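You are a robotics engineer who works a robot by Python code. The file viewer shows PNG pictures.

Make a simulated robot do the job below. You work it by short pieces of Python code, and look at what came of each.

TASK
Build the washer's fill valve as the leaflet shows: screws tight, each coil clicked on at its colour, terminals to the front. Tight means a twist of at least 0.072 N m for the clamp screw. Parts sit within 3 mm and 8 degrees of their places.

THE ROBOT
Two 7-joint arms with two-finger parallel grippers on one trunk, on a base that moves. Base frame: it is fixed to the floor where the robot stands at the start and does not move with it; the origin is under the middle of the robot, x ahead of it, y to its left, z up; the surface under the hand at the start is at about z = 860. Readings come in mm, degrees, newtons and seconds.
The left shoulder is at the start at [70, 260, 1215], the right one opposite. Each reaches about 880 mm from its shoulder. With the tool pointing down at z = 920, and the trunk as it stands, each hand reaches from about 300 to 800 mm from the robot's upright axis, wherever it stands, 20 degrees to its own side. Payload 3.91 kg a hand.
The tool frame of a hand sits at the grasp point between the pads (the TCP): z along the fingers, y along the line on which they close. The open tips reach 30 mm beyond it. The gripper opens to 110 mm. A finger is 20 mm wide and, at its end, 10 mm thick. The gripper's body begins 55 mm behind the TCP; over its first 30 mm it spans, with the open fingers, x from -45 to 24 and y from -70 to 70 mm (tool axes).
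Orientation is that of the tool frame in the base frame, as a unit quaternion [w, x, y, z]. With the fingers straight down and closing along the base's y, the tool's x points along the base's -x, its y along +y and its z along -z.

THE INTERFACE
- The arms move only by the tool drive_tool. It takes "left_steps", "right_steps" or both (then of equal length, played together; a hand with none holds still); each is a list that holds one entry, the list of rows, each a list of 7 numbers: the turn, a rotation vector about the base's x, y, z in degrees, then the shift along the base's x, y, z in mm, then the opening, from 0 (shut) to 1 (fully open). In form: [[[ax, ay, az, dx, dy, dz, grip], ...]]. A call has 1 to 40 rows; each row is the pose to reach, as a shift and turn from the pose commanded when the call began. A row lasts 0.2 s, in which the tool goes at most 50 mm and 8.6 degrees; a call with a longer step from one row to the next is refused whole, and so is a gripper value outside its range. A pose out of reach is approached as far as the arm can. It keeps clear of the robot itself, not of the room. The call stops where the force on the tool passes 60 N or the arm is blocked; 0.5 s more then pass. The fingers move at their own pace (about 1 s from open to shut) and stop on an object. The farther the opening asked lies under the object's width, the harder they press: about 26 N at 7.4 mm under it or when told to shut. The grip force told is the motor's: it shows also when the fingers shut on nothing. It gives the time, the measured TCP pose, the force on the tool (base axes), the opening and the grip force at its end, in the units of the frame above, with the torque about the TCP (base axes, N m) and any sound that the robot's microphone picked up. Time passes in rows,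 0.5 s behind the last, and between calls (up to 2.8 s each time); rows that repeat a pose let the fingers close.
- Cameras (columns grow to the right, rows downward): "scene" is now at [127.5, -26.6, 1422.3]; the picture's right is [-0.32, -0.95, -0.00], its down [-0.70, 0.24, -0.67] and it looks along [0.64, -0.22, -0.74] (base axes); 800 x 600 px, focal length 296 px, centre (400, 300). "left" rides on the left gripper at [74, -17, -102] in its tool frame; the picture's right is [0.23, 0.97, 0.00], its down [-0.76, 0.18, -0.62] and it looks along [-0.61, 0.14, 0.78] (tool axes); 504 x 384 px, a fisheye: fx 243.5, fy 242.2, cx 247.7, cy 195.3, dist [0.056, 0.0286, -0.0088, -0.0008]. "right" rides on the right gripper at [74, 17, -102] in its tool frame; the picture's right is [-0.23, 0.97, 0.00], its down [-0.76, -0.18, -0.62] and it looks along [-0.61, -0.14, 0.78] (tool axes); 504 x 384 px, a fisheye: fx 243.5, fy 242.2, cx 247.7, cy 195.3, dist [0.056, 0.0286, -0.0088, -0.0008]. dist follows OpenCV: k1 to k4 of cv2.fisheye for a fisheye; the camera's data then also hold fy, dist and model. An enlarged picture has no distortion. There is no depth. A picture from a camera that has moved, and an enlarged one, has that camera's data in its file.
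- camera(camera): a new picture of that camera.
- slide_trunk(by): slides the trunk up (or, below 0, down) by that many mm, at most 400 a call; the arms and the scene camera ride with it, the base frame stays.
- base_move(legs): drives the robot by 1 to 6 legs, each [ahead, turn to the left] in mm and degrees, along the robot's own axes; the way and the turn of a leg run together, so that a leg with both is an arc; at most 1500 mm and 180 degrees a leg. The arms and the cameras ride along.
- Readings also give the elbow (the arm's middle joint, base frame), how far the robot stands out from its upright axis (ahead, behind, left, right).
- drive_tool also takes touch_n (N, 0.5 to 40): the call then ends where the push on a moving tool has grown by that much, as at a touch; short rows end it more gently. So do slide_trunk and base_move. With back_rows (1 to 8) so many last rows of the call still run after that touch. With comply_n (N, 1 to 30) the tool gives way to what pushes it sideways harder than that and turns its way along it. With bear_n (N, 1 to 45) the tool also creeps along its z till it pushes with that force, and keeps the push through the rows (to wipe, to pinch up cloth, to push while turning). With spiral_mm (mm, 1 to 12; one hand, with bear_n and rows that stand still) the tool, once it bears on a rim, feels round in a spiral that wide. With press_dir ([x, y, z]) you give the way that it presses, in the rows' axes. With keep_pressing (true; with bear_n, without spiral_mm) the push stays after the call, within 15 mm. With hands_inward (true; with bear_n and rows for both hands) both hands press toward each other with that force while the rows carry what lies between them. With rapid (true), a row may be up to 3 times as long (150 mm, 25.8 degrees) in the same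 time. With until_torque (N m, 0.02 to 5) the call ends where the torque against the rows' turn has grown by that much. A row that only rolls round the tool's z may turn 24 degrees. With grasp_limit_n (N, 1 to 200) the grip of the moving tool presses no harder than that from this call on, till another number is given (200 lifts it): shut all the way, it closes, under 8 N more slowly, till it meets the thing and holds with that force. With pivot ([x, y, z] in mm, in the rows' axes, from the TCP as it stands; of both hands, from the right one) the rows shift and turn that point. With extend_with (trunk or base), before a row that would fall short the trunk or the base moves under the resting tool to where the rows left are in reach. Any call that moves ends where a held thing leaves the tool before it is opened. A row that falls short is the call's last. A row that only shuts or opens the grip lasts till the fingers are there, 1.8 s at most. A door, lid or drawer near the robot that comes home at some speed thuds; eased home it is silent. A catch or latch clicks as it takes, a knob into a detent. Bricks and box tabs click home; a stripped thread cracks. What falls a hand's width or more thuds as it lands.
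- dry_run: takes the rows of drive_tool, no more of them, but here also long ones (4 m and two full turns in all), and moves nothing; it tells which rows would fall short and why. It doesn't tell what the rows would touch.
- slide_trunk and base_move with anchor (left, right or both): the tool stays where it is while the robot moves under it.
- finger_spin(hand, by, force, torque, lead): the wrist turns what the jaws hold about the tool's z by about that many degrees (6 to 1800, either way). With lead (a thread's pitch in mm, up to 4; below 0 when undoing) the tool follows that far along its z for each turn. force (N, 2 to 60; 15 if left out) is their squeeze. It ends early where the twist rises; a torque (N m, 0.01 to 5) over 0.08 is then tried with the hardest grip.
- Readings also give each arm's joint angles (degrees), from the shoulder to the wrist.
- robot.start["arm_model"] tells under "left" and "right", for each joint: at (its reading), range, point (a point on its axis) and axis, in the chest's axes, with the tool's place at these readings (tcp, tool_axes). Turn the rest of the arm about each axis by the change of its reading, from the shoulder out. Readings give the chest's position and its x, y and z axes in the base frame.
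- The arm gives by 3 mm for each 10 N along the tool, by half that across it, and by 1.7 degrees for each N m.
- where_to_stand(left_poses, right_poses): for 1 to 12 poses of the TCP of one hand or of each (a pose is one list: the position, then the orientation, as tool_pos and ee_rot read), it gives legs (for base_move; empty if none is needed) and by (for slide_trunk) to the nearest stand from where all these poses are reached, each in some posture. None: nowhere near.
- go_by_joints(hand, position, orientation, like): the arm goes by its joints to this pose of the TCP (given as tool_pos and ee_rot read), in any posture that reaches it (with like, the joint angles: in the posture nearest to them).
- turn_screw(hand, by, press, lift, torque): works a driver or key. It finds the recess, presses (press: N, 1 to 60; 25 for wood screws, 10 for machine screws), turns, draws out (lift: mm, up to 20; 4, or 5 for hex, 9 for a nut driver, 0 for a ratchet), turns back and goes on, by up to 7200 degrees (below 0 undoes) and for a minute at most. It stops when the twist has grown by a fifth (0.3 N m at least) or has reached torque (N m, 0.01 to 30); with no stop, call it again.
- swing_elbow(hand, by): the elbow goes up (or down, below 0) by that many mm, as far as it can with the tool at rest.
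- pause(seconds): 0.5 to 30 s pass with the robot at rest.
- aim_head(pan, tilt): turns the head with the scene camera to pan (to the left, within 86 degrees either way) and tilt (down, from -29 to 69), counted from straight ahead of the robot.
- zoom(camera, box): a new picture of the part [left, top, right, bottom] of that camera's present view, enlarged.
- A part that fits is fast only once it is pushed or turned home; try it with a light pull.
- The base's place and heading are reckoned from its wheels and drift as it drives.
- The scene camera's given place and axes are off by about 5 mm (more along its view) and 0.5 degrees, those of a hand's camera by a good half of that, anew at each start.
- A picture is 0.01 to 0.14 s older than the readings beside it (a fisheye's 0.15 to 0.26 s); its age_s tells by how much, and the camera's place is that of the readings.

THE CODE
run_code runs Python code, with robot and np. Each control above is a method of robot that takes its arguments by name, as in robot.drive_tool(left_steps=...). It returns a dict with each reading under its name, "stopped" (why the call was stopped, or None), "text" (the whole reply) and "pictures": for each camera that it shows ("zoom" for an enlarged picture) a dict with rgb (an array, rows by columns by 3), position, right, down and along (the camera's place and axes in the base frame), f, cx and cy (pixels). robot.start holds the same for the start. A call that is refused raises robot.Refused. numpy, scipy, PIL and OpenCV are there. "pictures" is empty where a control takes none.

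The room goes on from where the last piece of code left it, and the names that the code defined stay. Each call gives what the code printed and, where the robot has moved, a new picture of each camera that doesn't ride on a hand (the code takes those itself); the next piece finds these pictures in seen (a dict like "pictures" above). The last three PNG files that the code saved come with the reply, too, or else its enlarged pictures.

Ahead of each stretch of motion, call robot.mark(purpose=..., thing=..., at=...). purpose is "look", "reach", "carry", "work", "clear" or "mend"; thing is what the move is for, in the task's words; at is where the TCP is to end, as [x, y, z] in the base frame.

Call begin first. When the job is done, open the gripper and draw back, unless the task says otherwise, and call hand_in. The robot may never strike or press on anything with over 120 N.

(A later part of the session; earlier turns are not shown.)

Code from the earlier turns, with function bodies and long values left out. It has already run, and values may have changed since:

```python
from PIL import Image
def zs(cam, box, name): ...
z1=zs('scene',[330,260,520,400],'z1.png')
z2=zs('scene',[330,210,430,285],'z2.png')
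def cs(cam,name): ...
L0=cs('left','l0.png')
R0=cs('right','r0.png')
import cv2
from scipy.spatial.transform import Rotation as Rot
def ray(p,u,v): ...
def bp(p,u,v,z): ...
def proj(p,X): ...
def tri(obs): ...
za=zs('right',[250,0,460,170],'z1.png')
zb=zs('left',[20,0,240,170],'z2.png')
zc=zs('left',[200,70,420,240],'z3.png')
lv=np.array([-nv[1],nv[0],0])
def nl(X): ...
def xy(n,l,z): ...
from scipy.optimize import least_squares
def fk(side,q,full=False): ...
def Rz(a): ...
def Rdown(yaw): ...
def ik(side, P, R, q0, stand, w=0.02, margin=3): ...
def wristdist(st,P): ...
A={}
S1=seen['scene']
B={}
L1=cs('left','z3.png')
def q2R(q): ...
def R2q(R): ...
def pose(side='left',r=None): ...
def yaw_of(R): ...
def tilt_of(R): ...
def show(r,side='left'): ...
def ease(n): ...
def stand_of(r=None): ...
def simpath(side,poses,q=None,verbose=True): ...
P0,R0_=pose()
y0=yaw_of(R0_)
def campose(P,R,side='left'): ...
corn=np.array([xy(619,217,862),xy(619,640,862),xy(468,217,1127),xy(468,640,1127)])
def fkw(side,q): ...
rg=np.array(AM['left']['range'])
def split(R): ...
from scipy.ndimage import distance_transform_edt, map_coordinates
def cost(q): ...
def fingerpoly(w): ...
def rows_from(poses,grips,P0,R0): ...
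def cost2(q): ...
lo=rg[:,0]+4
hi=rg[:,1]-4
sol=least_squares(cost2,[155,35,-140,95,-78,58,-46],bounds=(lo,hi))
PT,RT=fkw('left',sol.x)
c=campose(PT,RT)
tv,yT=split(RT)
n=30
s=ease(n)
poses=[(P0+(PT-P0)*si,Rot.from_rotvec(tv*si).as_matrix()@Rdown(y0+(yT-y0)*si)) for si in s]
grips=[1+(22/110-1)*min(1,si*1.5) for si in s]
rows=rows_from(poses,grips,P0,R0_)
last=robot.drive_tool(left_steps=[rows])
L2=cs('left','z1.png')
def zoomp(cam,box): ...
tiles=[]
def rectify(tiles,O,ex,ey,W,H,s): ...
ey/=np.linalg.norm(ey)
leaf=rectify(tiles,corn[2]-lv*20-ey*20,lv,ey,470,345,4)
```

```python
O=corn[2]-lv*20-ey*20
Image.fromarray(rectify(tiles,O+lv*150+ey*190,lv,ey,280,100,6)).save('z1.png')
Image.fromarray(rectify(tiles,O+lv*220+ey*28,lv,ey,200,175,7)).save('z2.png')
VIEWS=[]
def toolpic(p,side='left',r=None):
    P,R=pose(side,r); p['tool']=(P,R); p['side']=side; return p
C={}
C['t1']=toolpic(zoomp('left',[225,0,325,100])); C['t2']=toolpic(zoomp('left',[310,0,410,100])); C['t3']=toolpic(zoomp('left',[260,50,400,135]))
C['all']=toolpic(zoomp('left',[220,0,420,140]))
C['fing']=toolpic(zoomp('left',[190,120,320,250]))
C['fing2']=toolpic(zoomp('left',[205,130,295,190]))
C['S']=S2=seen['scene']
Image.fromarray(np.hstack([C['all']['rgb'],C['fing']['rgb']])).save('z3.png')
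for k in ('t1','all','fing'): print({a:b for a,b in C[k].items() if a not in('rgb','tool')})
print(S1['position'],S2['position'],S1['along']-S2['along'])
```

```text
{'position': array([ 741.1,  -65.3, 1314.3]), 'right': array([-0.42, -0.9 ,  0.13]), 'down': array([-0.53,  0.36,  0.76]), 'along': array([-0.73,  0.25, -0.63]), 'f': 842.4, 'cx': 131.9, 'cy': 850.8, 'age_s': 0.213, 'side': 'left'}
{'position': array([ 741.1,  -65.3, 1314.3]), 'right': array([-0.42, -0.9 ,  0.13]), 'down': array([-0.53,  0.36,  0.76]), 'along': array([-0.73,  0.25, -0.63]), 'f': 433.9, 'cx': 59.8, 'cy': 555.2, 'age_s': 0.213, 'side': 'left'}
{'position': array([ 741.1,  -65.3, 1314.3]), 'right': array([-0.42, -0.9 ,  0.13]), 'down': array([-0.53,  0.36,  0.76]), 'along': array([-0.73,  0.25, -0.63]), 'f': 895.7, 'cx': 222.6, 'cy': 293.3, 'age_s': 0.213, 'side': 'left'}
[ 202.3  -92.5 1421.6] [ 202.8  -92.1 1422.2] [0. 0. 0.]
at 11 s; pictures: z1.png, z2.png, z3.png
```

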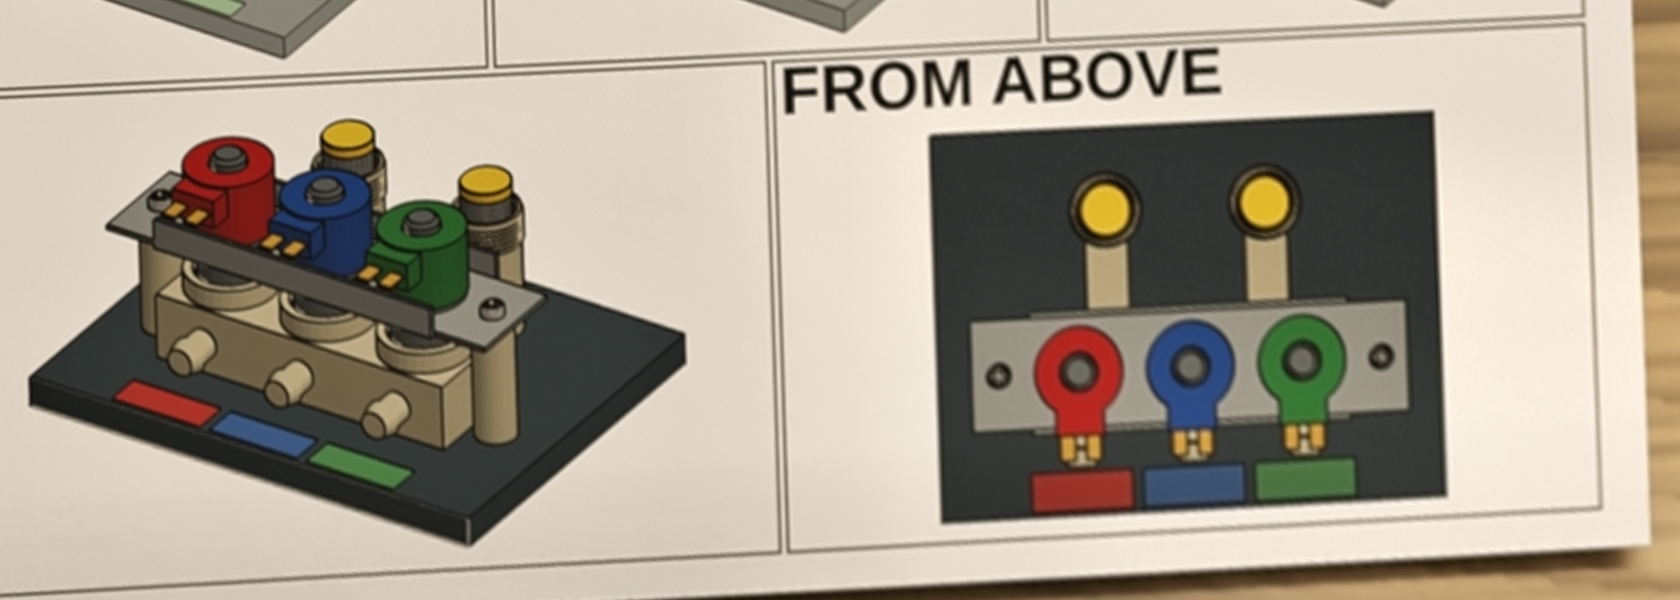

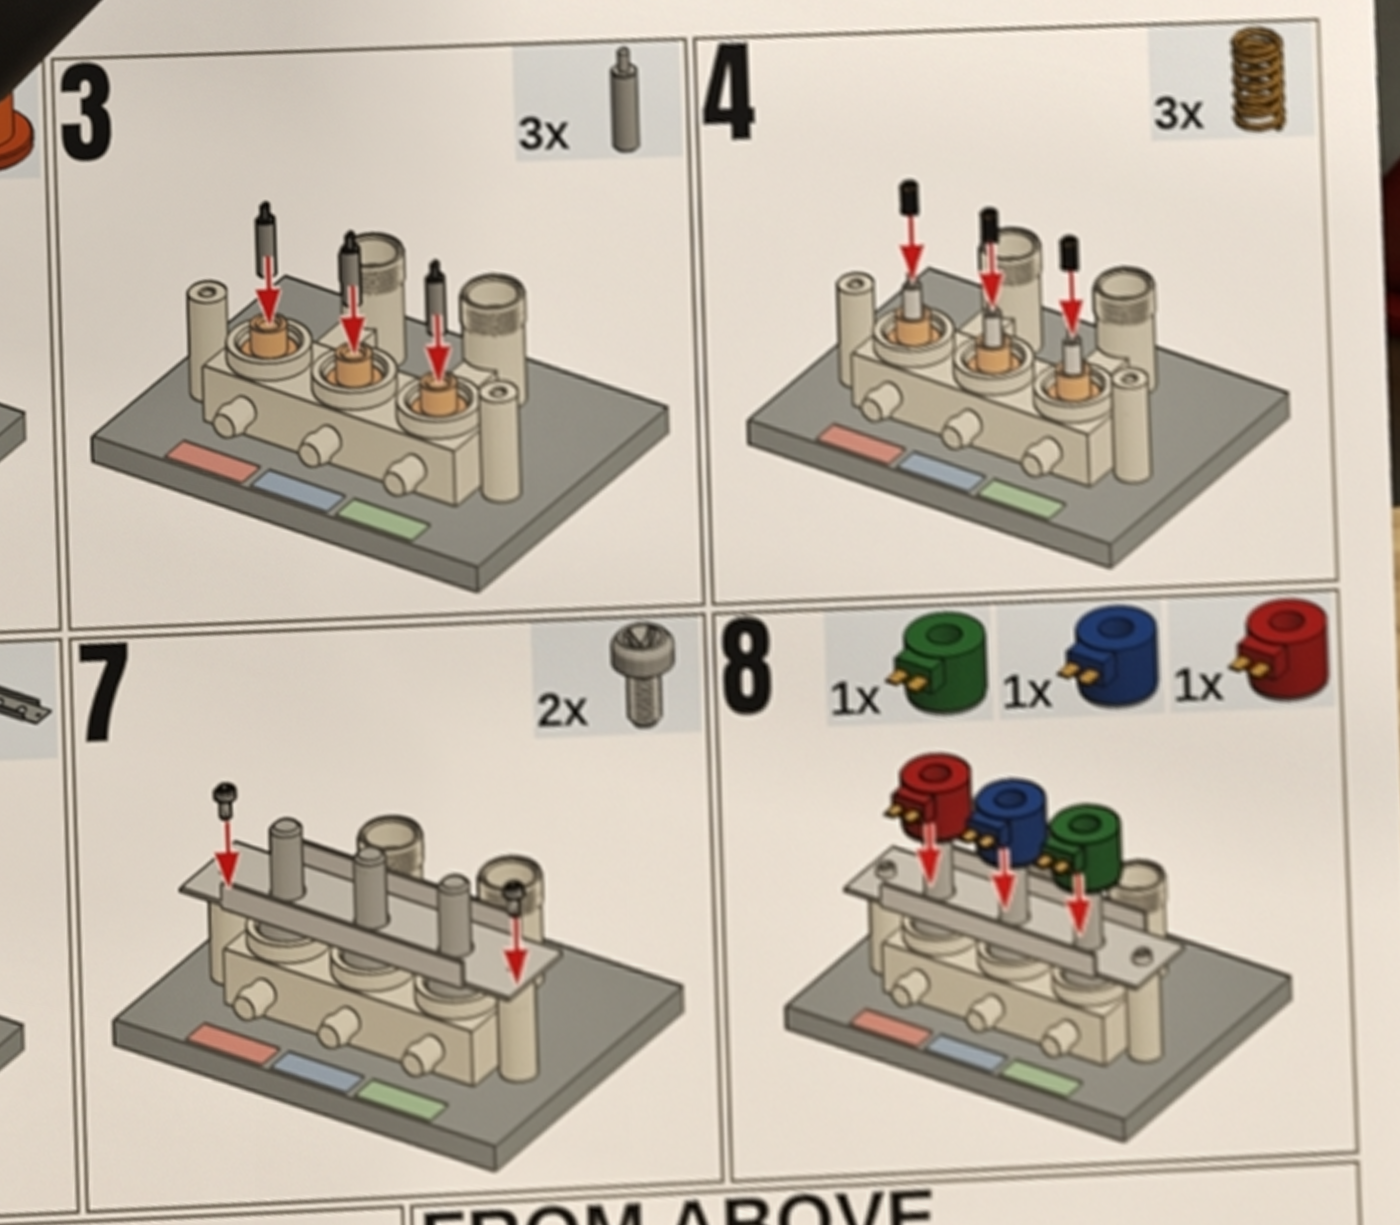

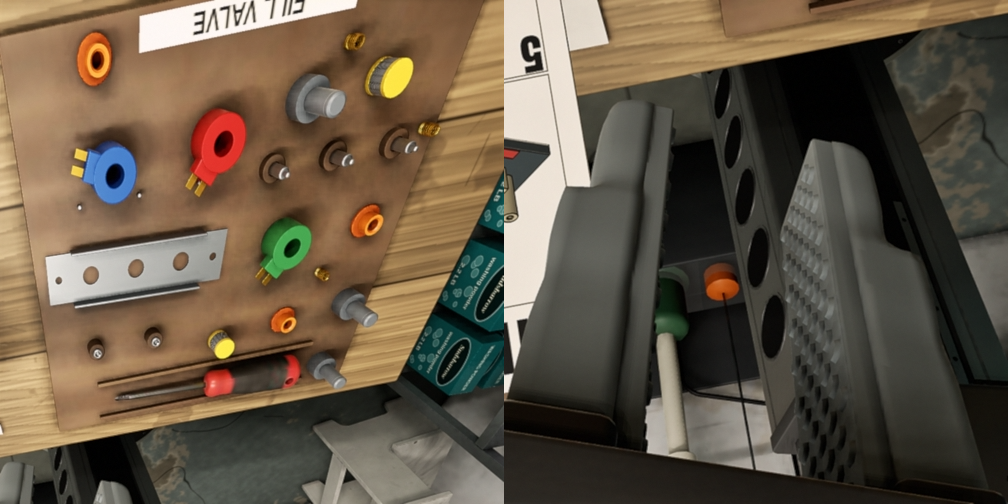

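```python
import copy,pickle
# corrections: camera-frame translation (mm) and rotation (deg)
CAL={'scene':np.zeros(6),'left':np.zeros(6),'right':np.zeros(6),'pre':np.zeros(3)}
def cor(p,cal=None):
    cal=cal or CAL
    M=np.stack([p['right'],p['down'],p['along']],1).astype(float); U,_,Vt=np.linalg.svd(M); M=U@Vt
    c=cal[p['cam']]; pos=np.array(p['position'])+M@c[:3]; M=M@Rot.from_rotvec(np.radians(c[3:])).as_matrix()
    if p.get('pre'):
        b=cal['pre']; Rb=Rz(b[2]); pos=Rb@pos+np.array([b[0],b[1],0]); M=Rb@M
    q=dict(p); q.update(position=pos,right=M[:,0],down=M[:,1],along=M[:,2]); return q
for p in (z1,z2,A['valve'],A['tl'],A['tr'],A['bl'],A['br']): p['cam']='scene'; p['pre']=True
za['cam']='right'; za['pre']=True; zb['cam']='left'; zb['pre']=True
for k in ('valve','tl','tr','bl','br','all','leaf'): B[k]['cam']='scene'
for p in (B['L_tray'],B['L_valve'],C['t1'],C['t2'],C['t3'],C['all'],C['fing'],C['fing2']): p['cam']='left'
OBS=[]
def addobs(p,d):
    for k,(u,v) in d.items(): OBS.append((p,k,u,v))
addobs(B['all'],dict(a=(47,541),b=(757,552),c=(667,69),d=(151,63),hL=(145,250.5),hR=(396,262),h1=(197,253),h2=(270,256),h3=(343,260),blue=(240,128),red=(377,122),green=(506,235),diaA=(241,68),diaB=(646,246),diaC=(557,367),filtA=(582,108),filtB=(425,372),scrA=(175,345),scrB=(290,347),tubeA=(491,85),tubeB=(690,329),tubeC=(700,454)))
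addobs(B['L_tray'],dict(a=(469,39),b=(21,157),c=(87,467),d=(369,423),hL=(384,289),hR=(233,314),h1=(351,294),h2=(307,302),h3=(263,309),blue=(331,379),red=(250,397),green=(175,337),diaA=(322,422),diaB=(96,347),diaC=(143,249),filtA=(133,428),filtB=(223,223),scrA=(377,212),scrB=(303,229),tubeA=(187,427),tubeB=(74,277),tubeC=(66,182)))
addobs(C['all'],dict(a=(59,428),hL=(59,281),hR=(213,257),h1=(91,275),h2=(136,268),h3=(180,261),blue=(115,175),red=(223,143),green=(292,247),diaA=(98,61),diaB=(371,222),diaC=(288,323),filtA=(395,78),filtB=(224,348),scrA=(97,353),scrB=(156,342),tubeA=(335,104),tubeB=(371,320),tubeC=(341,383)))
addobs(z1,dict(a=(37,503),b=(743,515),c=(639,71),d=(113,64),hL=(117,238),hR=(371,250),h1=(170,241),h2=(244,244),h3=(318,248),blue=(211,121),red=(349,116),green=(485,219),diaA=(207,65),diaB=(624,233),diaC=(539,345),filtA=(556,104),filtB=(408,346),scrA=(155,321),scrB=(269,323),tubeA=(467,76),tubeB=(675,299),tubeC=(687,413)))
addobs(za,dict(a=(476,122),b=(62,47),c=(7,429),hL=(320,336),hR=(194,313),h1=(296,331),h2=(259,325),h3=(222,318),blue=(254,403),red=(180,397),green=(143,313),diaB=(62,301),diaC=(144,209),filtA=(67,398),filtB=(229,210),scrA=(351,257),scrB=(289,248)))
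addobs(z2,dict(c1=(272,178),c2=(385,188),c3=(499,196),p1=(188,148),p2=(580,178),i1=(266,246),i2=(440,261)))
addobs(B['L_valve'],dict(c1=(299,333),c2=(218,336),p1=(372,349),i1=(330,267),i2=(202,274)))
names=sorted({o[1] for o in OBS if sum(o2[1]==o[1] for o2 in OBS)>1})
X0={k:bp([o for o in OBS if o[1]==k][0][0],*[o for o in OBS if o[1]==k][0][2:],880) for k in names}
def unpack(x):
    return {'scene':x[:6],'left':x[6:12],'right':x[12:18],'pre':x[18:21]},{k:x[21+3*i:24+3*i] for i,k in enumerate(names)}
def resid(x):
    cal,X=unpack(x); cache={}; r=[]
    for p,k,u,v in OBS:
        if k not in X: continue
        if id(p) not in cache: cache[id(p)]=cor(p,cal)
        r+=list((proj(cache[id(p)],X[k])[0]-[u,v])/1.0)
    r+=list(cal['scene']/np.array([3,3,5,.4,.4,.4]))+list(cal['left']/np.array([2,2,3,.25,.25,.25]))+list(cal['right']/np.array([2,2,3,.25,.25,.25]))+list(cal['pre']/np.array([20,20,5]))
    return np.array(r)
x0=np.r_[np.zeros(21),np.concatenate([X0[k] for k in names])]
sol=least_squares(resid,x0,loss='soft_l1')
CAL,XP=unpack(sol.x); print(CAL,np.sqrt(np.mean(sol.fun[:-21]**2)))
for k in names: print(k,XP[k],nl(XP[k]))
Image.fromarray(B['valve']['rgb']).save('z1.png')
```

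```text
{'scene': array([ 4.88,  0.81,  2.02, -0.39, -0.42,  0.23]), 'left': array([ 0.98, -1.39, -6.1 ,  0.09, -0.21, -0.  ]), 'right': array([ 0.3 ,  2.01,  2.53, -0.02, -0.01,  0.11]), 'pre': array([-1.26, -2.07,  1.96])} 0.8825564688708625
a [440.2   12.92 861.79] [409.77 161.35 861.79]
b [ 334.75 -313.75  859.33] [ 421.27 -181.72  859.33]
blue [ 641.37 -126.95  891.08] [646.44  97.94 891.08]
c [ 631.29 -410.3   860.66] [ 732.99 -172.05  860.66]
c1 [ 864.08 -135.37  903.41] [858.82 165.5  903.41]
c2 [ 844.18 -173.62  904.33] [853.06 122.78 904.33]
d [739.99 -83.62 860.64] [724.53 172.14 860.64]
diaA [ 699.3  -138.49  880.07] [704.85 106.72 880.07]
diaB [ 500.33 -330.29  875.37] [ 582.66 -141.16  875.37]
diaC [ 444.04 -253.03  877.69] [503.52 -87.55 877.69]
filtA [ 598.2  -332.35  884.42] [ 675.43 -109.94  884.42]
filtB [ 457.69 -184.96  886.88] [493.29 -18.89 886.88]
green [ 523.32 -254.16  888.8 ] [578.49 -61.74 888.8 ]
h1 [578.39 -85.94 865.97] [573.28 115.18 865.97]
h2 [ 564.08 -125.78  865.76] [573.33  72.85 865.76]
h3 [ 549.57 -165.35  864.77] [573.09  30.7  864.77]
hL [589.09 -57.54 866.08] [573.73 145.53 866.08]
hR [ 538.96 -193.93  865.19] [572.78   0.22 865.19]
i1 [ 805.56 -121.94  917.79] [799.21 158.31 917.79]
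i2 [ 778.56 -177.56  918.45] [792.66  96.83 918.45]
p1 [ 876.67 -107.42  914.76] [861.19 196.07 914.76]
red [ 621.6  -207.42  889.41] [655.11  15.54 889.41]
scrA [515.35 -64.78 880.56] [506.8  113.72 880.56]
scrB [ 496.75 -122.59  879.85] [508.9   53.03 879.85]
tubeA [ 612.39 -277.    910.47] [670.03 -53.05 910.47]
tubeB [ 429.56 -315.73  910.82] [ 511.14 -151.45  910.82]
tubeC [ 369.03 -289.59  911.44] [ 445.34 -147.37  911.44]
at 11 s; pictures: z1.png
```

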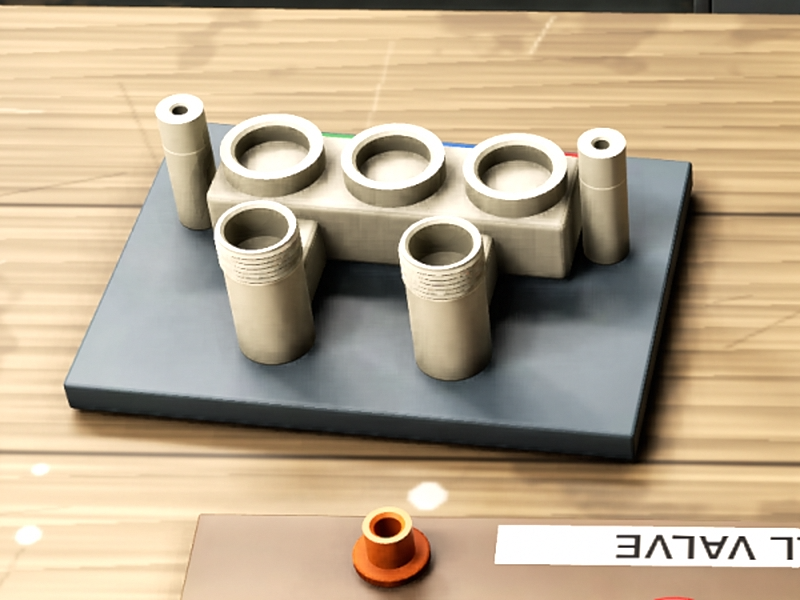

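```python
a=np.radians(-17.85); nv=np.array([np.cos(a),np.sin(a),0]); lv=np.array([-nv[1],nv[0],0])
f1=zoomp('scene',[210,120,320,202]); f1['cam']='scene'
def draw_tool(p,P,R,w,im=None):
    im=p['rgb'].copy() if im is None else im; q=cor(p)
    for sg in (-1,1):
        for z in (30,0):
            pts=[P+R@np.array([x,sg*(w/2+t),z]) for x,t in((-10,0),(10,0),(10,10),(-10,10))]
            cv2.polylines(im,[(proj(q,pts)*16).astype(np.int32)],True,(255,0,0),1,cv2.LINE_AA,4)
    return im
P,R=pose()
g=lambda im:(255*(im/255.)**0.55).astype(np.uint8)
Image.fromarray(g(draw_tool(f1,P,R,22.1))).save('z1.png')
Image.fromarray(cv2.resize(g(draw_tool(C['fing2'],P,R,22.1)),None,fx=1.8,fy=1.8)).save('z2.png')
Rr=zoomp('right',[120,140,220,240]); Rr2=zoomp('right',[310,110,410,210])
Image.fromarray(g(np.hstack([Rr['rgb'],Rr2['rgb'],zc['rgb']]))).save('z3.png')
```

```text
at 11 s; pictures: z1.png, z2.png, z3.png
```

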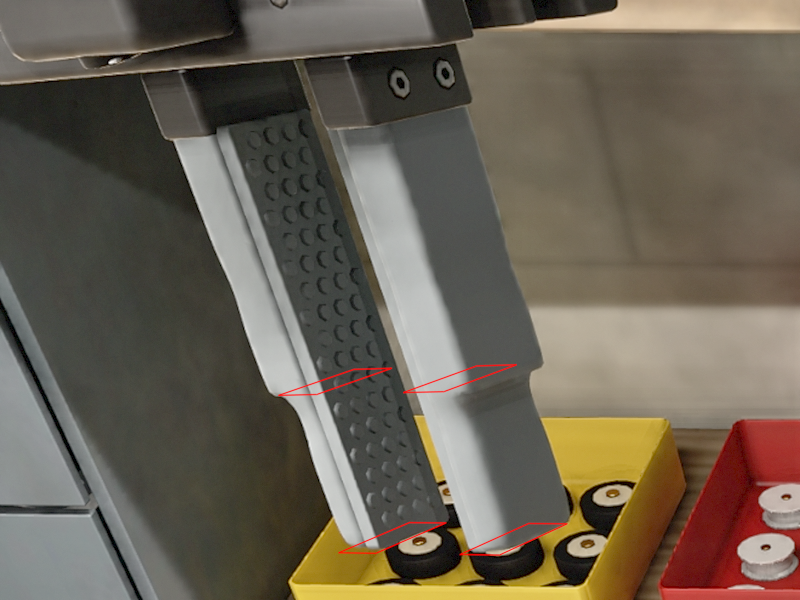

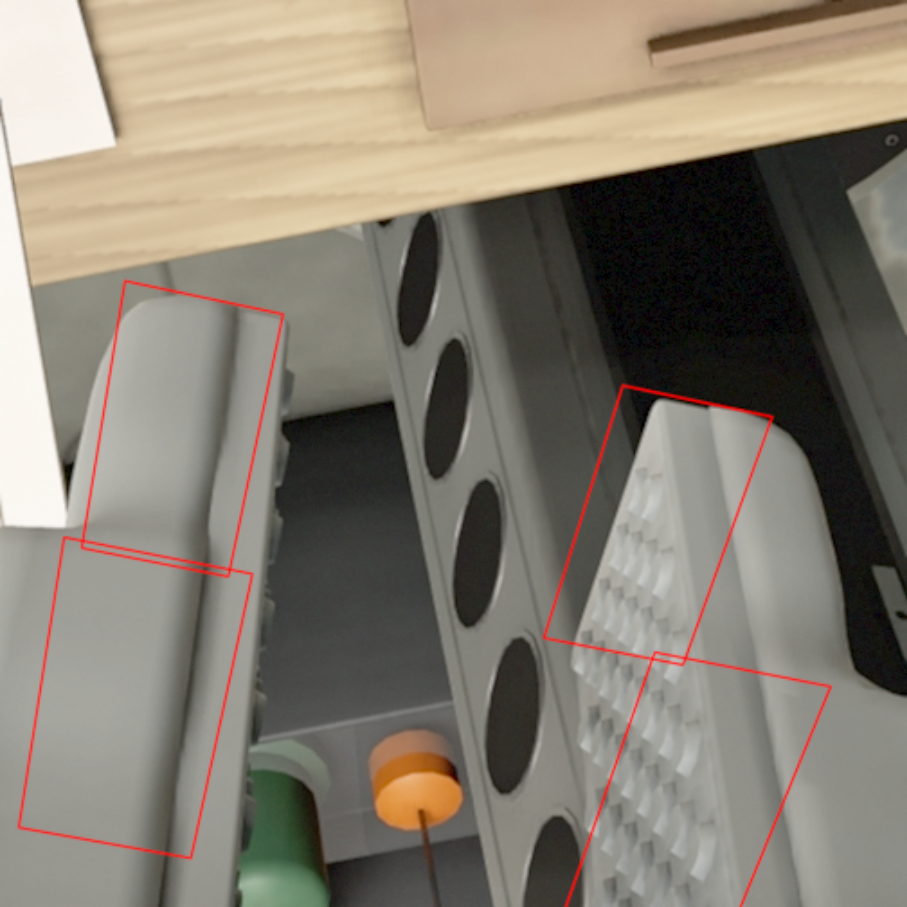

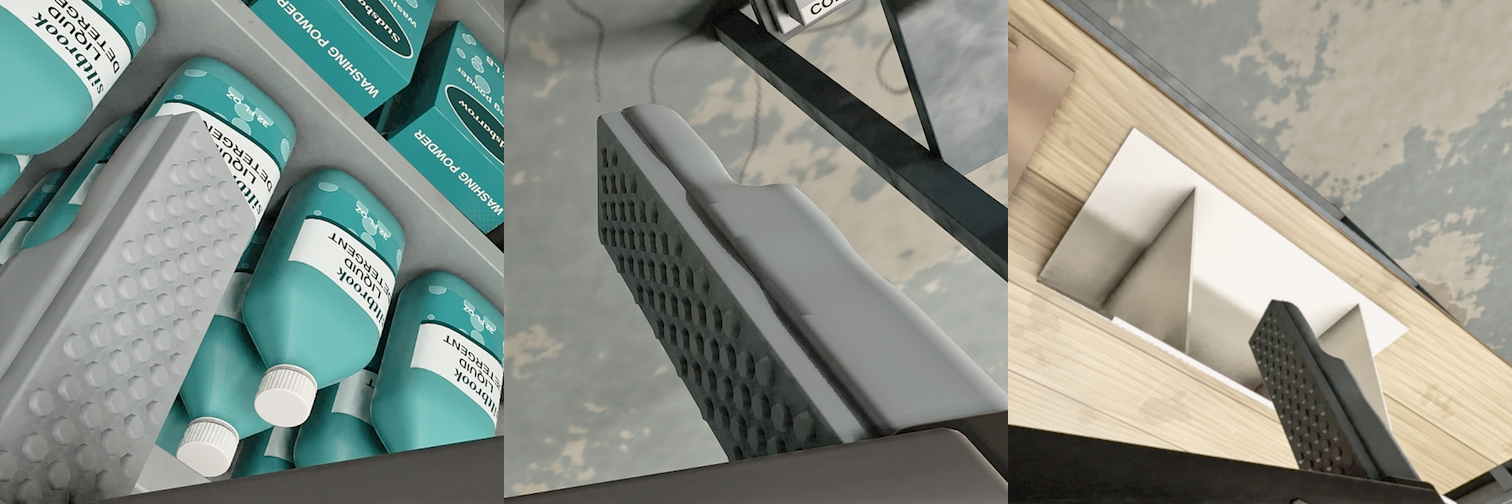

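```python
def crop(p,u0,v0,w,h,sc,gam=0.55,grid=10):
    im=p['rgb'] if isinstance(p,dict) else p
    M=np.array([[sc,0,-u0*sc+(sc-1)/2],[0,sc,-v0*sc+(sc-1)/2]],float)
    o=cv2.warpAffine(im,M,(int(w*sc),int(h*sc)),flags=cv2.INTER_CUBIC); o=(255*(o/255.)**gam).astype(np.uint8)
    for u in range(int(np.ceil(u0/grid)*grid),u0+w,grid):
        x=int((u-u0)*sc); cv2.line(o,(x,0),(x,8),(255,0,0),1); cv2.putText(o,str(u),(x+2,18),0,0.35,(255,0,0),1)
    for v in range(int(np.ceil(v0/grid)*grid),v0+h,grid):
        y=int((v-v0)*sc); cv2.line(o,(0,y),(8,y),(255,0,0),1); cv2.putText(o,str(v),(10,y+4),0,0.35,(255,0,0),1)
    return o
def sv(im,n='z1.png'): Image.fromarray(im).save(n)
sv(np.hstack([crop(zb,374,434,70,70,8),crop(zc,230,285,70,70,8)]),'z1.png')
f3=zoomp('left',[215,135,285,185]); f3['cam']='left'; toolpic(f3)
sv(crop(f3,0,0,504,504,2,grid=50),'z2.png')
```

```text
at 11 s; pictures: z1.png, z2.png
```

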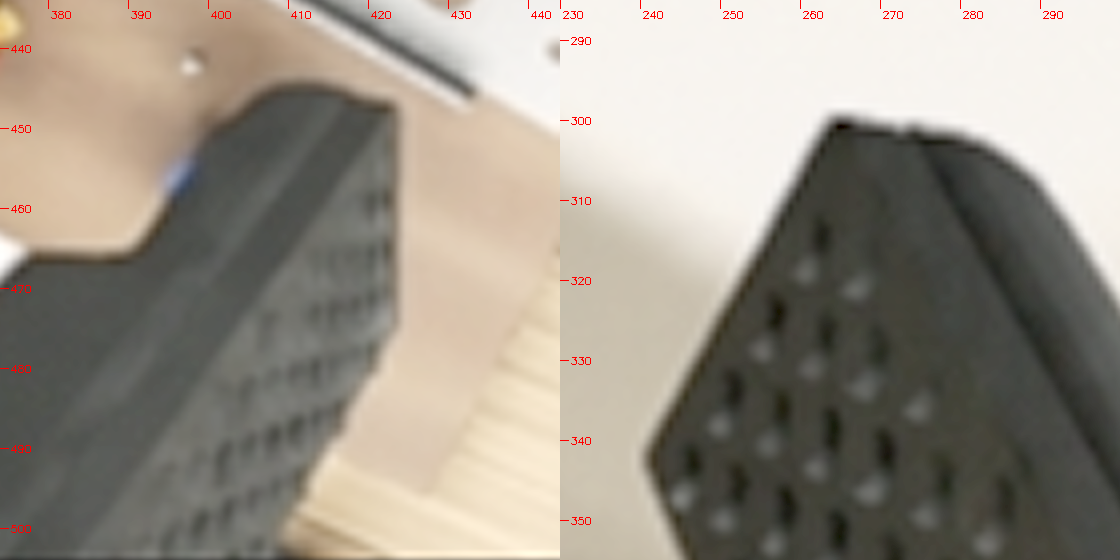

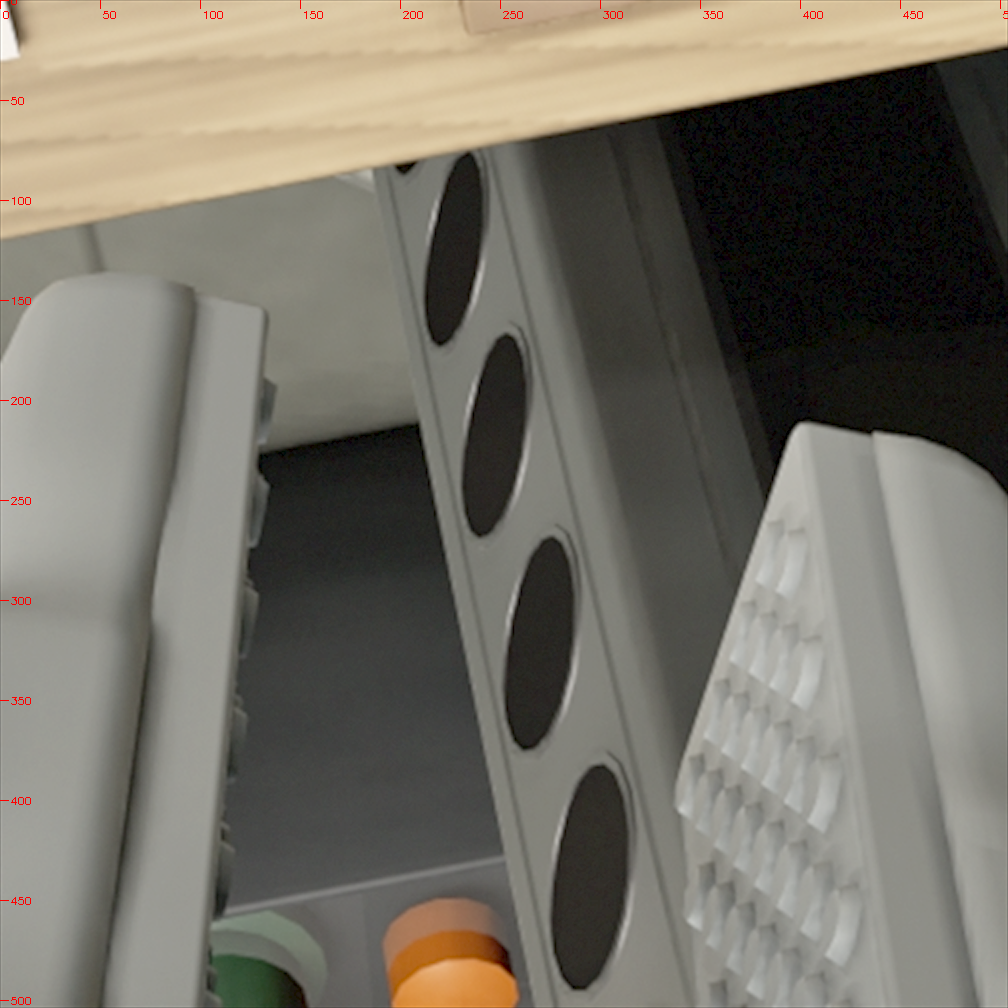

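```python
def intool(p):
    # camera of picture p expressed in the tool frame, nominal mount from precise readings
    return p
# nominal mount from the start picture (tool pose there is known to 0.1 mm / 0.1 deg)
def mount(p,P,R):
    M=np.stack([p['right'],p['down'],p['along']],1); return R.T@(np.array(p['position'])-P),R.T@M
ms=[mount(L0,*pose('left',robot.start)),mount(L1,*B['L_pose']),mount(L2,*pose())]
for m in ms: print(m[0],Rot.from_matrix(ms[0][1].T@m[1]).as_rotvec(degrees=True))
MPOS={'left':np.mean([m[0] for m in ms],0)}; MROT={'left':Rot.from_matrix([m[1] for m in ms]).mean().as_matrix()}
mr=mount(R0,*pose('right',robot.start)); MPOS['right']=mr[0]; MROT['right']=Rot.from_matrix(mr[1]).as_matrix(); print(mr[0])
def intool(p):
    s=p['cam']; q=dict(p); M=MROT[s]; q.update(position=MPOS[s],right=M[:,0],down=M[:,1],along=M[:,2],pre=False); return q
zc['cam']='left'; zc['pre']=True
FOBS=[(zb,110.2,-1,1,423.8,446.8,.7),(zb,110.2,-1,-1,423.6,474.5,1),(zc,110.2,1,1,263.8,299.3,.7),(zc,110.2,1,-1,240.3,342,1),(f3,22.1,-1,1,134,153,2),(f3,22.1,1,1,399,209.5,2),(f3,22.1,1,-1,338,395,5)]
def fres(cal,dl,hw):
    r=[]
    for p,w,sy,sx,u,v,sg in FOBS:
        r+=list((proj(cor(intool(p),cal),[sx*hw,sy*(w/2+dl),30])[0]-[u,v])/sg)
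    return r+[(dl-.5)/.5,(hw-9.7)/.4]
addobs(B['valve'],dict(c1=(272,147),c2=(393,157),c3=(515,167),p1=(179,109),p2=(601,143),i1=(257,227),i2=(443,242)))
def resid2(x): return np.r_[resid(x[:-2]),fres(unpack(x[:-2])[0],x[-2],x[-1])]
sol=least_squares(resid2,np.r_[sol.x[:21+3*len(names)],.5,10],loss='soft_l1')
CAL,XP=unpack(sol.x[:-2]); print(CAL,sol.x[-2:],np.sqrt(np.mean(sol.fun[:-37]**2)),sol.fun[-16:])
for k in names: print(k,XP[k],nl(XP[k]))
```

```text
[  74.66  -18.26 -102.86] [0. 0. 0.]
[  73.19  -19.22 -103.  ] [-0.   -0.04  0.14]
[  73.92  -16.41 -102.52] [ 0.03 -0.39  0.1 ]
[  74.6   17.4 -103.2]
{'scene': array([ 5.39,  0.88,  3.5 , -0.54, -0.47,  0.15]), 'left': array([ 0.32, -1.74, -3.27,  0.27, -0.11, -0.07]), 'right': array([0.21, 1.08, 4.36, 0.02, 0.04, 0.02]), 'pre': array([-1.25, -1.88,  1.93])} [0.79 9.76] 0.8714902295088264 [ 0.28 -0.3   0.18  0.37  0.17 -1.27 -0.08  0.48 -0.17  0.39 -0.25  0.33  0.33 -1.15  0.57  0.14]
a [439.61  12.92 859.5 ] [414.49 147.05 859.5 ]
b [ 334.5  -314.14  857.1 ] [ 414.69 -196.49  857.1 ]
blue [ 640.93 -126.74  888.6 ] [648.93  75.83 888.6 ]
c [ 631.12 -410.15  857.98] [ 726.47 -196.95  857.98]
c1 [ 861.59 -134.61  900.26] [861.37 135.97 900.26]
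c2 [ 842.28 -173.    901.43] [854.76  93.51 901.43]
d [739.4  -83.26 857.91] [729.33 147.39 857.91]
diaA [ 698.86 -138.21  877.39] [707.58  82.67 877.39]
diaB [ 500.27 -330.46  872.81] [ 577.48 -161.2   872.81]
diaC [ 443.85 -253.23  875.21] [ 500.1  -104.98  875.21]
filtA [ 598.16 -332.38  881.65] [ 671.25 -133.03  881.65]
filtB [ 457.45 -185.09  884.43] [492.17 -35.96 884.43]
green [ 523.15 -254.23  886.26] [575.89 -81.63 886.26]
h1 [577.95 -85.82 863.45] [576.44  95.47 863.45]
h2 [ 563.71 -125.71  863.21] [575.11  53.14 863.21]
h3 [ 549.27 -165.32  862.19] [573.51  11.   862.19]
hL [588.63 -57.39 863.54] [577.88 125.8  863.54]
hR [ 538.7  -193.93  862.62] [572.21 -19.47 862.62]
i1 [ 804.46 -121.77  915.07] [803.06 130.68 915.07]
i2 [ 778.04 -177.39  915.65] [794.96  69.64 915.65]
p1 [ 876.19 -107.    911.9 ] [866.8  166.73 911.9 ]
red [ 621.28 -207.28  886.81] [654.91  -6.87 886.81]
scrA [514.93 -64.75 878.13] [509.99  96.21 878.13]
scrB [ 496.42 -122.61  877.4 ] [510.1   35.46 877.4 ]
tubeA [ 612.18 -276.92  907.93] [667.59 -75.94 907.93]
tubeB [ 429.55 -316.04  908.38] [ 505.75 -169.15  908.38]
tubeC [ 369.04 -290.06  908.92] [ 440.19 -162.98  908.92]
at 11 s; pictures: none, as the robot has not moved
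```

```python
for i in range(3):
    r=robot.camera(camera='left'); p=r['pictures']['left']
    print([k for k in r.keys()], p['position'], np.array(p['along']).round(4).tolist(), np.array(p['right']).round(4).tolist())
print(r['text'])
for i in range(2):
    r=robot.camera(camera='scene'); p=r['pictures']['scene']; print(p['position'], np.array(p['along']).round(4).tolist())
print(S1['position'],np.array(S1['along']).round(4).tolist())
r=robot.camera(camera='right'); p=r['pictures']['right']; R1=p; print(p['position'],mount(p,*pose('right')))
print(fkw('left',np.array(last['left_joint angles'])), pose())
print(last['text'])
sv(R1['rgb'])
```

```text
['stopped', 'text', 'taken', 'pictures'] [ 741.1  -65.3 1314.3] [-0.7333, 0.2514, -0.6318] [-0.4199, -0.8982, 0.13]
['stopped', 'text', 'taken', 'pictures'] [ 741.1  -65.3 1314.3] [-0.7333, 0.2514, -0.6318] [-0.4199, -0.8982, 0.13]
['stopped', 'text', 'taken', 'pictures'] [ 741.1  -65.3 1314.3] [-0.7333, 0.2514, -0.6318] [-0.4199, -0.8982, 0.13]
taken
[ 202.8  -92.1 1422.2] [0.6391, -0.1981, -0.7432]
[ 202.8  -92.1 1422.2] [0.6391, -0.1981, -0.7432]
[ 202.3  -92.5 1421.6] [0.6393, -0.1979, -0.7431]
[ 128.8 -601.  1286. ] (array([  71.39,   16.8 , -103.4 ]), array([[-0.23, -0.76, -0.61],
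       [ 0.97, -0.18, -0.14],
       [-0.  , -0.62,  0.78]]))
(array([ 650.  ,  -34.66, 1229.51]), array([[ 0.76, -0.61, -0.24],
       [-0.63, -0.78, -0.03],
       [-0.17,  0.17, -0.97]])) (array([ 650.3,  -34.6, 1230.3]), array([[ 0.76, -0.61, -0.24],
       [-0.63, -0.78, -0.03],
       [-0.17,  0.18, -0.97]]))
time: 10.5
left_tool_pos: [650.3, -34.6, 1230.3]
left_ee_rot: [0.055, 0.936, -0.33, -0.11]
left_force: [-0.4, -0.4, -0.3]
left_ft_torque: [-0.01, 0.0, 0.02]
left_opening: 22.1
left_grip_force: 0.1
left_joint angles: [156.1, 41.5, -142.2, 103.6, -80.4, 56.6, -43.0]
left_elbow: [577.3, 191.6, 1476.8]
right_tool_pos: [170.4, -661.4, 1182.6]
right_ee_rot: [0.0, 0.36, 0.933, 0.0]
right_force: [-0.2, 0.6, -0.2]
right_ft_torque: [0.01, -0.01, -0.01]
right_opening: 110.0
right_grip_force: 0.1
right_joint angles: [-25.6, 145.8, 23.1, 102.8, -60.6, 43.1, 139.2]
right_elbow: [-51.5, -536.5, 1491.6]
left joints allow a turn about the tool's z of: [130.0, -210.0]
trunk travel left (down, up): [-725.0, 215.0]
robot x, y, heading: [86.3, -34.2, -42.0]
stands out: [536.0, 284.0, 581.0, 543.0]
chest position: [87.3, -34.3, 1215.0]
chest axes: [[0.7423, -0.67, -0.0002], [0.67, 0.7423, -0.0004], [0.0004, 0.0001, 1.0]]
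head pan, tilt: [24.9, 48.0]
at 11 s; pictures: z1.png
```

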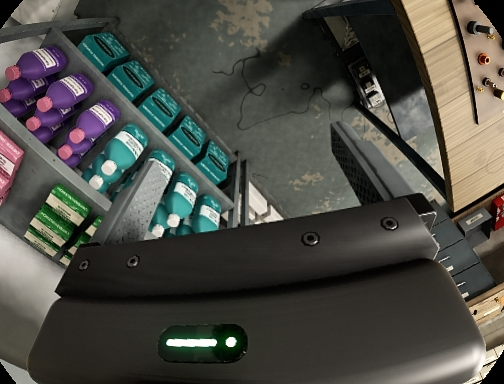

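```python
from scipy.ndimage import gaussian_filter
MPOS={'left':np.array([74,-17.3,-102.4]),'right':np.array([74,17.3,-102.4])}
STN={}
def cor(p,cal=None,stn=None):
    cal=cal or CAL; stn=STN if stn is None else stn
    M=np.stack([p['right'],p['down'],p['along']],1).astype(float); U,_,Vt=np.linalg.svd(M); M=U@Vt
    c=cal[p['cam']]+stn.get(p.get('st'),0)
    pos=np.array(p['position'])+M@c[:3]; M=M@Rot.from_rotvec(np.radians(c[3:])).as_matrix()
    if p.get('pre'):
        b=cal['pre']; Rb=Rz(b[2]); pos=Rb@pos+np.array([b[0],b[1],0]); M=Rb@M
    q={k:p[k] for k in ('f','cx','cy','fy','dist','model') if k in p}; q.update(position=pos,right=M[:,0],down=M[:,1],along=M[:,2]); return q
def intool(p):
    s=p['cam']; q=dict(p); M=MROT[s]; q.update(position=MPOS[s],right=M[:,0],down=M[:,1],along=M[:,2],pre=False,st=None); return q
for p in (z1,z2,A['valve'],A['tl'],A['tr'],A['bl'],A['br']): p['st']='S0'
za['st']='R0'; zb['st']=zc['st']='L0'
for k in ('valve','tl','tr','bl','br','all','leaf'): B[k]['st']='S1'
B['L_tray']['st']=B['L_valve']['st']='L1'
for k in ('t1','t2','t3','all'): C[k]['st']='L2'
def rays(q,uv):
    x=(uv[:,0]-q['cx'])/q['f']; y=(uv[:,1]-q['cy'])/q['f']
    return x[:,None]*q['right']+y[:,None]*q['down']+q['along']
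def circ(c,r,a): return np.array(c)+r*np.stack([np.cos(a),np.sin(a),0*a],1)
def smooth(p,sg):
    key='_s%.1f'%sg
    if key not in p: p[key]=gaussian_filter(p['rgb'].astype(np.float32),(sg,sg,0))
    return p[key]
def samp(im,uv): # uv in edge-origin pixel coords
    return np.stack([map_coordinates(im[...,k],[uv[...,1]-.5,uv[...,0]-.5],order=1,mode='nearest') for k in range(3)],-1)
def edges(p,q,c,r,win,arc=None,N=72,pol=0,thr=2.0,sg=0.9):
    # win: half window in mm; arc: (centre deg rel. to direction toward camera, half width deg)
    a=np.arange(N)*2*np.pi/N
    if arc is not None:
        d=np.array(q['position'])-c; a0=np.arctan2(d[1],d[0]); a=a0+np.radians(arc[0]+np.linspace(-arc[1],arc[1],max(8,int(N*arc[1]/180))))
    uv=proj(q,circ(c,r,a)); tg=proj(q,circ(c,r,a+1e-3))-uv; nr=np.stack([tg[:,1],-tg[:,0]],1); nr/=np.linalg.norm(nr,axis=1)[:,None]
    sc=np.sum((proj(q,circ(c,r+.1,a))-uv)*nr,1)/.1; nr*=np.sign(sc)[:,None]; sc=abs(sc)
    W=max(win*sc.mean(),1.5); t=np.arange(-W,W+.01,.25); im=smooth(p,sg); h,w=im.shape[:2]
    pts=uv[:,None]+t[None,:,None]*nr[:,None]
    D=samp(im,pts+.5*nr[:,None])-samp(im,pts-.5*nr[:,None]); G=np.linalg.norm(D,axis=2)
    if pol: G=G*(np.sign(D.sum(2))==pol)
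    Gw=G*np.exp(-0.5*(t/W)**2); i=Gw.argmax(1); out=[]
    for k in range(len(a)):
        j=i[k]
        while 0<j<len(t)-1 and max(G[k,j-1],G[k,j+1])>G[k,j]: j+=1 if G[k,j+1]>G[k,j-1] else -1
        if j==0 or j==len(t)-1 or G[k,j]<thr: continue
        lo_=max(0,j-5); hi_=min(len(t),j+6); g=np.maximum(G[k,lo_:hi_]-.75*G[k,j],0); tt=(g*t[lo_:hi_]).sum()/g.sum()
        e=uv[k]+tt*nr[k]
        if 3<e[0]<w-3 and 3<e[1]<h-3: out.append([e[0],e[1],sc[k]])
    return np.array(out).reshape(-1,3)
def eres(q,E,c,r):
    d=rays(q,E); o=q['position']; X=o+d*((c[2]-o[2])/d[:,2])[:,None]
    return (np.hypot(X[:,0]-c[0],X[:,1]-c[1])-r)*E[:,2]
def fitc(p,c,r,wins=(1.5,.8,.5),q=None,free_r=True,**kw):
    q=q or cor(p); c=np.array(c,float)
    for w in wins:
        E=edges(p,q,c,r,w,**kw)
        if len(E)<8: return None
        s=least_squares(lambda x:np.r_[eres(q,E,[x[0],x[1],c[2]],x[2]),(x[2]-r)*(0.1 if free_r else 300)],[c[0],c[1],r],loss='cauchy',f_scale=.5)
        c[:2]=s.x[:2]; r=s.x[2]
    e=s.fun[:-1]; ok=abs(e)<1.0
    return dict(c=c,r=r,E=E[ok],frac=ok.mean(),n=int(ok.sum()),rms=float(np.sqrt(np.mean(e[ok]**2))) if ok.any() else 9)
def drawc(im,q,c,r,col=(255,0,0),sc=1):
    uv=proj(q,circ(c,r,np.linspace(0,2*np.pi,90)))*sc-.5
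    cv2.polylines(im,[(uv*16).astype(np.int32)],True,col,1,cv2.LINE_AA,4); return im
p=B['valve']; im=cv2.resize(p['rgb'],None,fx=2,fy=2,interpolation=cv2.INTER_CUBIC); q=cor(p)
for k,(u,v),z,rs in (('c1',(272,147),901,(14,18)),('c2',(393,157),901,(14,18)),('c3',(515,167),901,(14,18)),('p1',(179,109),912,(2.6,8)),('p2',(601,143),912,(2.6,8)),('i1',(257,227),915,(11,13))  ,('i2',(443,242),915,(11,13))):
    for r_,pol in zip(rs,(1,-1)):
        f=fitc(p,bp(q,u,v,z),r_,pol=pol); print(k,f['c'],round(f['r'],2),f['n'],round(f['rms'],2)); drawc(im,q,f['c'],f['r'],sc=2)
sv(im[150:650,250:1350])
```

```text
c1 [ 859.52 -134.38  901.  ] 12.69 71 0.36
c1 [ 861.02 -134.54  901.  ] 17.71 72 0.22
c2 [ 843.26 -173.06  901.  ] 13.86 55 0.26
c2 [ 843.24 -173.1   901.  ] 17.7 70 0.2
c3 [ 825.49 -211.58  901.  ] 13.84 59 0.31
c3 [ 825.46 -211.62  901.  ] 17.69 70 0.19
p1 [ 875.38 -107.07  912.  ] 2.53 72 0.23
p1 [ 876.33 -107.06  912.  ] 8.2 72 0.19
p2 [ 814.19 -239.52  912.  ] 2.56 72 0.22
p2 [ 815.07 -239.76  912.  ] 8.17 72 0.2
i1 [ 803.18 -121.52  915.  ] 10.33 72 0.2
i1 [ 804.39 -121.61  915.  ] 12.98 63 0.26
i2 [ 777.78 -176.65  915.  ] 10.33 72 0.2
i2 [ 778.93 -176.87  915.  ] 12.95 68 0.27
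at 11 s; pictures: z1.png
```

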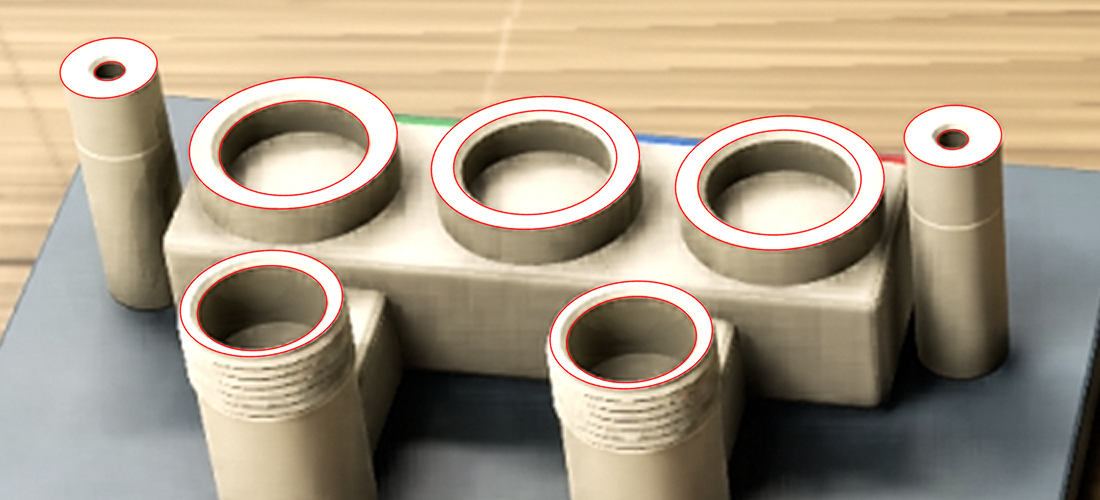

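```python
CMD={'left':(PT.copy(),RT.copy()),'right':(np.array([170.0,-662.0,1182.6]),Rdown(-42.15))}
GRIP={'left':22.,'right':110.}
UP=np.array([0,0,1.])
def polyline(pts,rad):
    pts=[np.array(p,float) for p in pts]; pts=[p for i,p in enumerate(pts) if i==0 or np.linalg.norm(p-pts[i-1])>1e-6]
    if len(pts)==1: return np.array([pts[0],pts[0]+1e-9])
    out=[pts[0]]
    for i in range(1,len(pts)-1):
        a,b,c=pts[i-1],pts[i],pts[i+1]; la=np.linalg.norm(a-b); lc=np.linalg.norm(c-b)
        rr=rad[i-1] if hasattr(rad,'__len__') else rad
        ra=min(rr,la*(1 if i==1 else .5)); rc=min(rr*1.5,lc*(1 if i==len(pts)-2 else .5))
        s0=b+(a-b)/la*ra; s1=b+(c-b)/lc*rc
        for t in np.linspace(0,1,20): out.append((1-t)**2*s0+2*t*(1-t)*b+t*t*s1)
    out.append(pts[-1]); return np.array(out)
def plan(side,pts,R=None,grip=None,v=32,rad=30,rspan=(0.1,0.9),gspan=(0.15,0.7),n=None,nmin=3,start=None,ease_in=.3,ease_out=.3):
    P0,R0=start or CMD[side]; R=R0 if R is None else R
    pl=polyline([P0]+list(pts),rad); d=np.r_[0,np.cumsum(np.linalg.norm(np.diff(pl,axis=0),axis=1))]; L=d[-1]
    tv0,y0=split(R0); tv1,y1=split(R); dy=(y1-y0+180)%360-180
    if getattr(plan,'dy',None) is not None: dy=plan.dy; plan.dy=None
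    ang=np.hypot(dy,np.degrees(np.linalg.norm(tv1-tv0)))
    pk=1/(1-ease_in/2-ease_out/2)
    if n is None: n=int(max(nmin,np.ceil(L*pk/v),np.ceil(ang*pk/(rspan[1]-rspan[0])/8.2)))
    n=min(n,40)
    tt=np.linspace(0,1,401); vel=np.minimum(1,np.minimum(tt/max(ease_in,1e-6),(1-tt)/max(ease_out,1e-6))); S=np.r_[0,np.cumsum((vel[1:]+vel[:-1])/2)]; S/=S[-1]
    s=np.interp(np.arange(1,n+1)/n,tt,S); poses=[]; gs=[]; g0=GRIP[side]; g1=g0 if grip is None else grip
    for si in s:
        P=np.array([np.interp(si*L,d,pl[:,k]) for k in range(3)]); f=np.clip((si-rspan[0])/(rspan[1]-rspan[0]),0,1)
        poses.append((P,Rot.from_rotvec(tv0+(tv1-tv0)*f).as_matrix()@Rdown(y0+dy*f)))
        gs.append(g0+(g1-g0)*np.clip((si-gspan[0])/(gspan[1]-gspan[0]),0,1))
    return poses,gs
LOG=[]
def run(side,poses,gs,dry=False,quiet=False,**kw):
    global last
    P0,R0=CMD[side]; rows=rows_from(poses,[g/110 for g in gs],P0,R0)
    if dry:
        t=robot.dry_run(**{side+'_steps':[rows]})['text']; print('dry:',t); return t
    last=robot.drive_tool(**{side+'_steps':[rows]},**kw); LOG.append({k:v for k,v in last.items() if k!='pictures'})
    if last['stopped'] is None and not any(k in kw for k in('bear_n','comply_n')): CMD[side]=(poses[-1][0].copy(),poses[-1][1].copy()); GRIP[side]=gs[-1]
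    else: CMD[side]=(pose(side)[0],CMD[side][1] if np.allclose(poses[-1][1],R0,atol=1e-3) else pose(side)[1]); GRIP[side]=gs[-1]
    if not quiet: show(last,side); print('   cmd',CMD[side][0],'meas-cmd',pose(side)[0]-CMD[side][0])
    return last
def go(side,pts,R=None,grip=None,dry=False,kw={},hold=0,**pk):
    poses,gs=plan(side,pts,R,grip,**pk)
    poses+= [poses[-1]]*hold; gs+=[gs[-1]]*hold
    return run(side,poses,gs,dry=dry,**kw)
VY=155.2
H=np.r_[XP['diaA'][:2]+np.array([-4,1]),935]
go('left',[H+UP*60,H],Rdown(VY),grip=24,dry=True,rspan=(0,.8))
```

```text
dry: every row is in reach
at 11 s; pictures: scene
```

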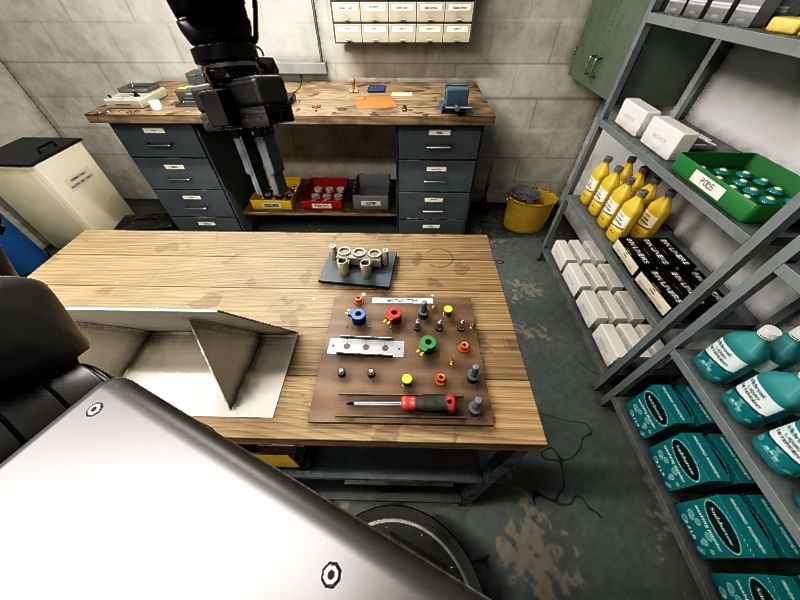

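```python
robot.mark(purpose="reach", thing="first diaphragm", at=[696,-137,905])
go('left',[H+UP*60,H],Rdown(VY),grip=24,rspan=(0,.8))
RAW={}
def station(name,side='left'):
    p=robot.camera(camera=side)['pictures'][side]; p['cam']=side; p['st']=name; p['tool']=pose(side); p['cmd']=CMD[side]; RAW[name]=p; return p
def zat(st,X,half,side=None):
    # zoom about world point(s) X, half = half-size in raw pixels
    raw=RAW[st]; uv=proj(cor(raw),X); h,w=raw['rgb'].shape[:2]
    l,t=uv.min(0)-half; r_,b=uv.max(0)+half
    p=zoomp(raw['cam'],[max(0,l),max(0,t),min(w,r_),min(h,b)]); p['cam']=raw['cam']; p['st']=st; return p
p=station('L3'); sv(cv2.resize(p['rgb'],None,fx=2,fy=2),'z1.png')
d3=zat('L3',XP['diaA'],35); sv(d3['rgb'],'z2.png')
```

```text
t 13.8 stopped None | P [ 695.5 -137.8  934.5] nl [704.3  82.  934.5] yaw 155.0 tilt [0.16 0.2 ] | F [0.3, 0.5, 0.0] T [-0.02, -0.01, 0.0] open 24.2 gf 0.0
   q [108.4, 40.2, -124.7, 102.9, -65.2, 8.6, -12.5] elbow [ 625.  287. 1294.] chest z 1214.0
   >> left joints allow a turn about the tool's z of: [160.0, -190.0]
   cmd [ 694.86 -137.21  935.  ] meas-cmd [ 0.64 -0.59 -0.5 ]
at 14 s; pictures: scene, z1.png, z2.png
```

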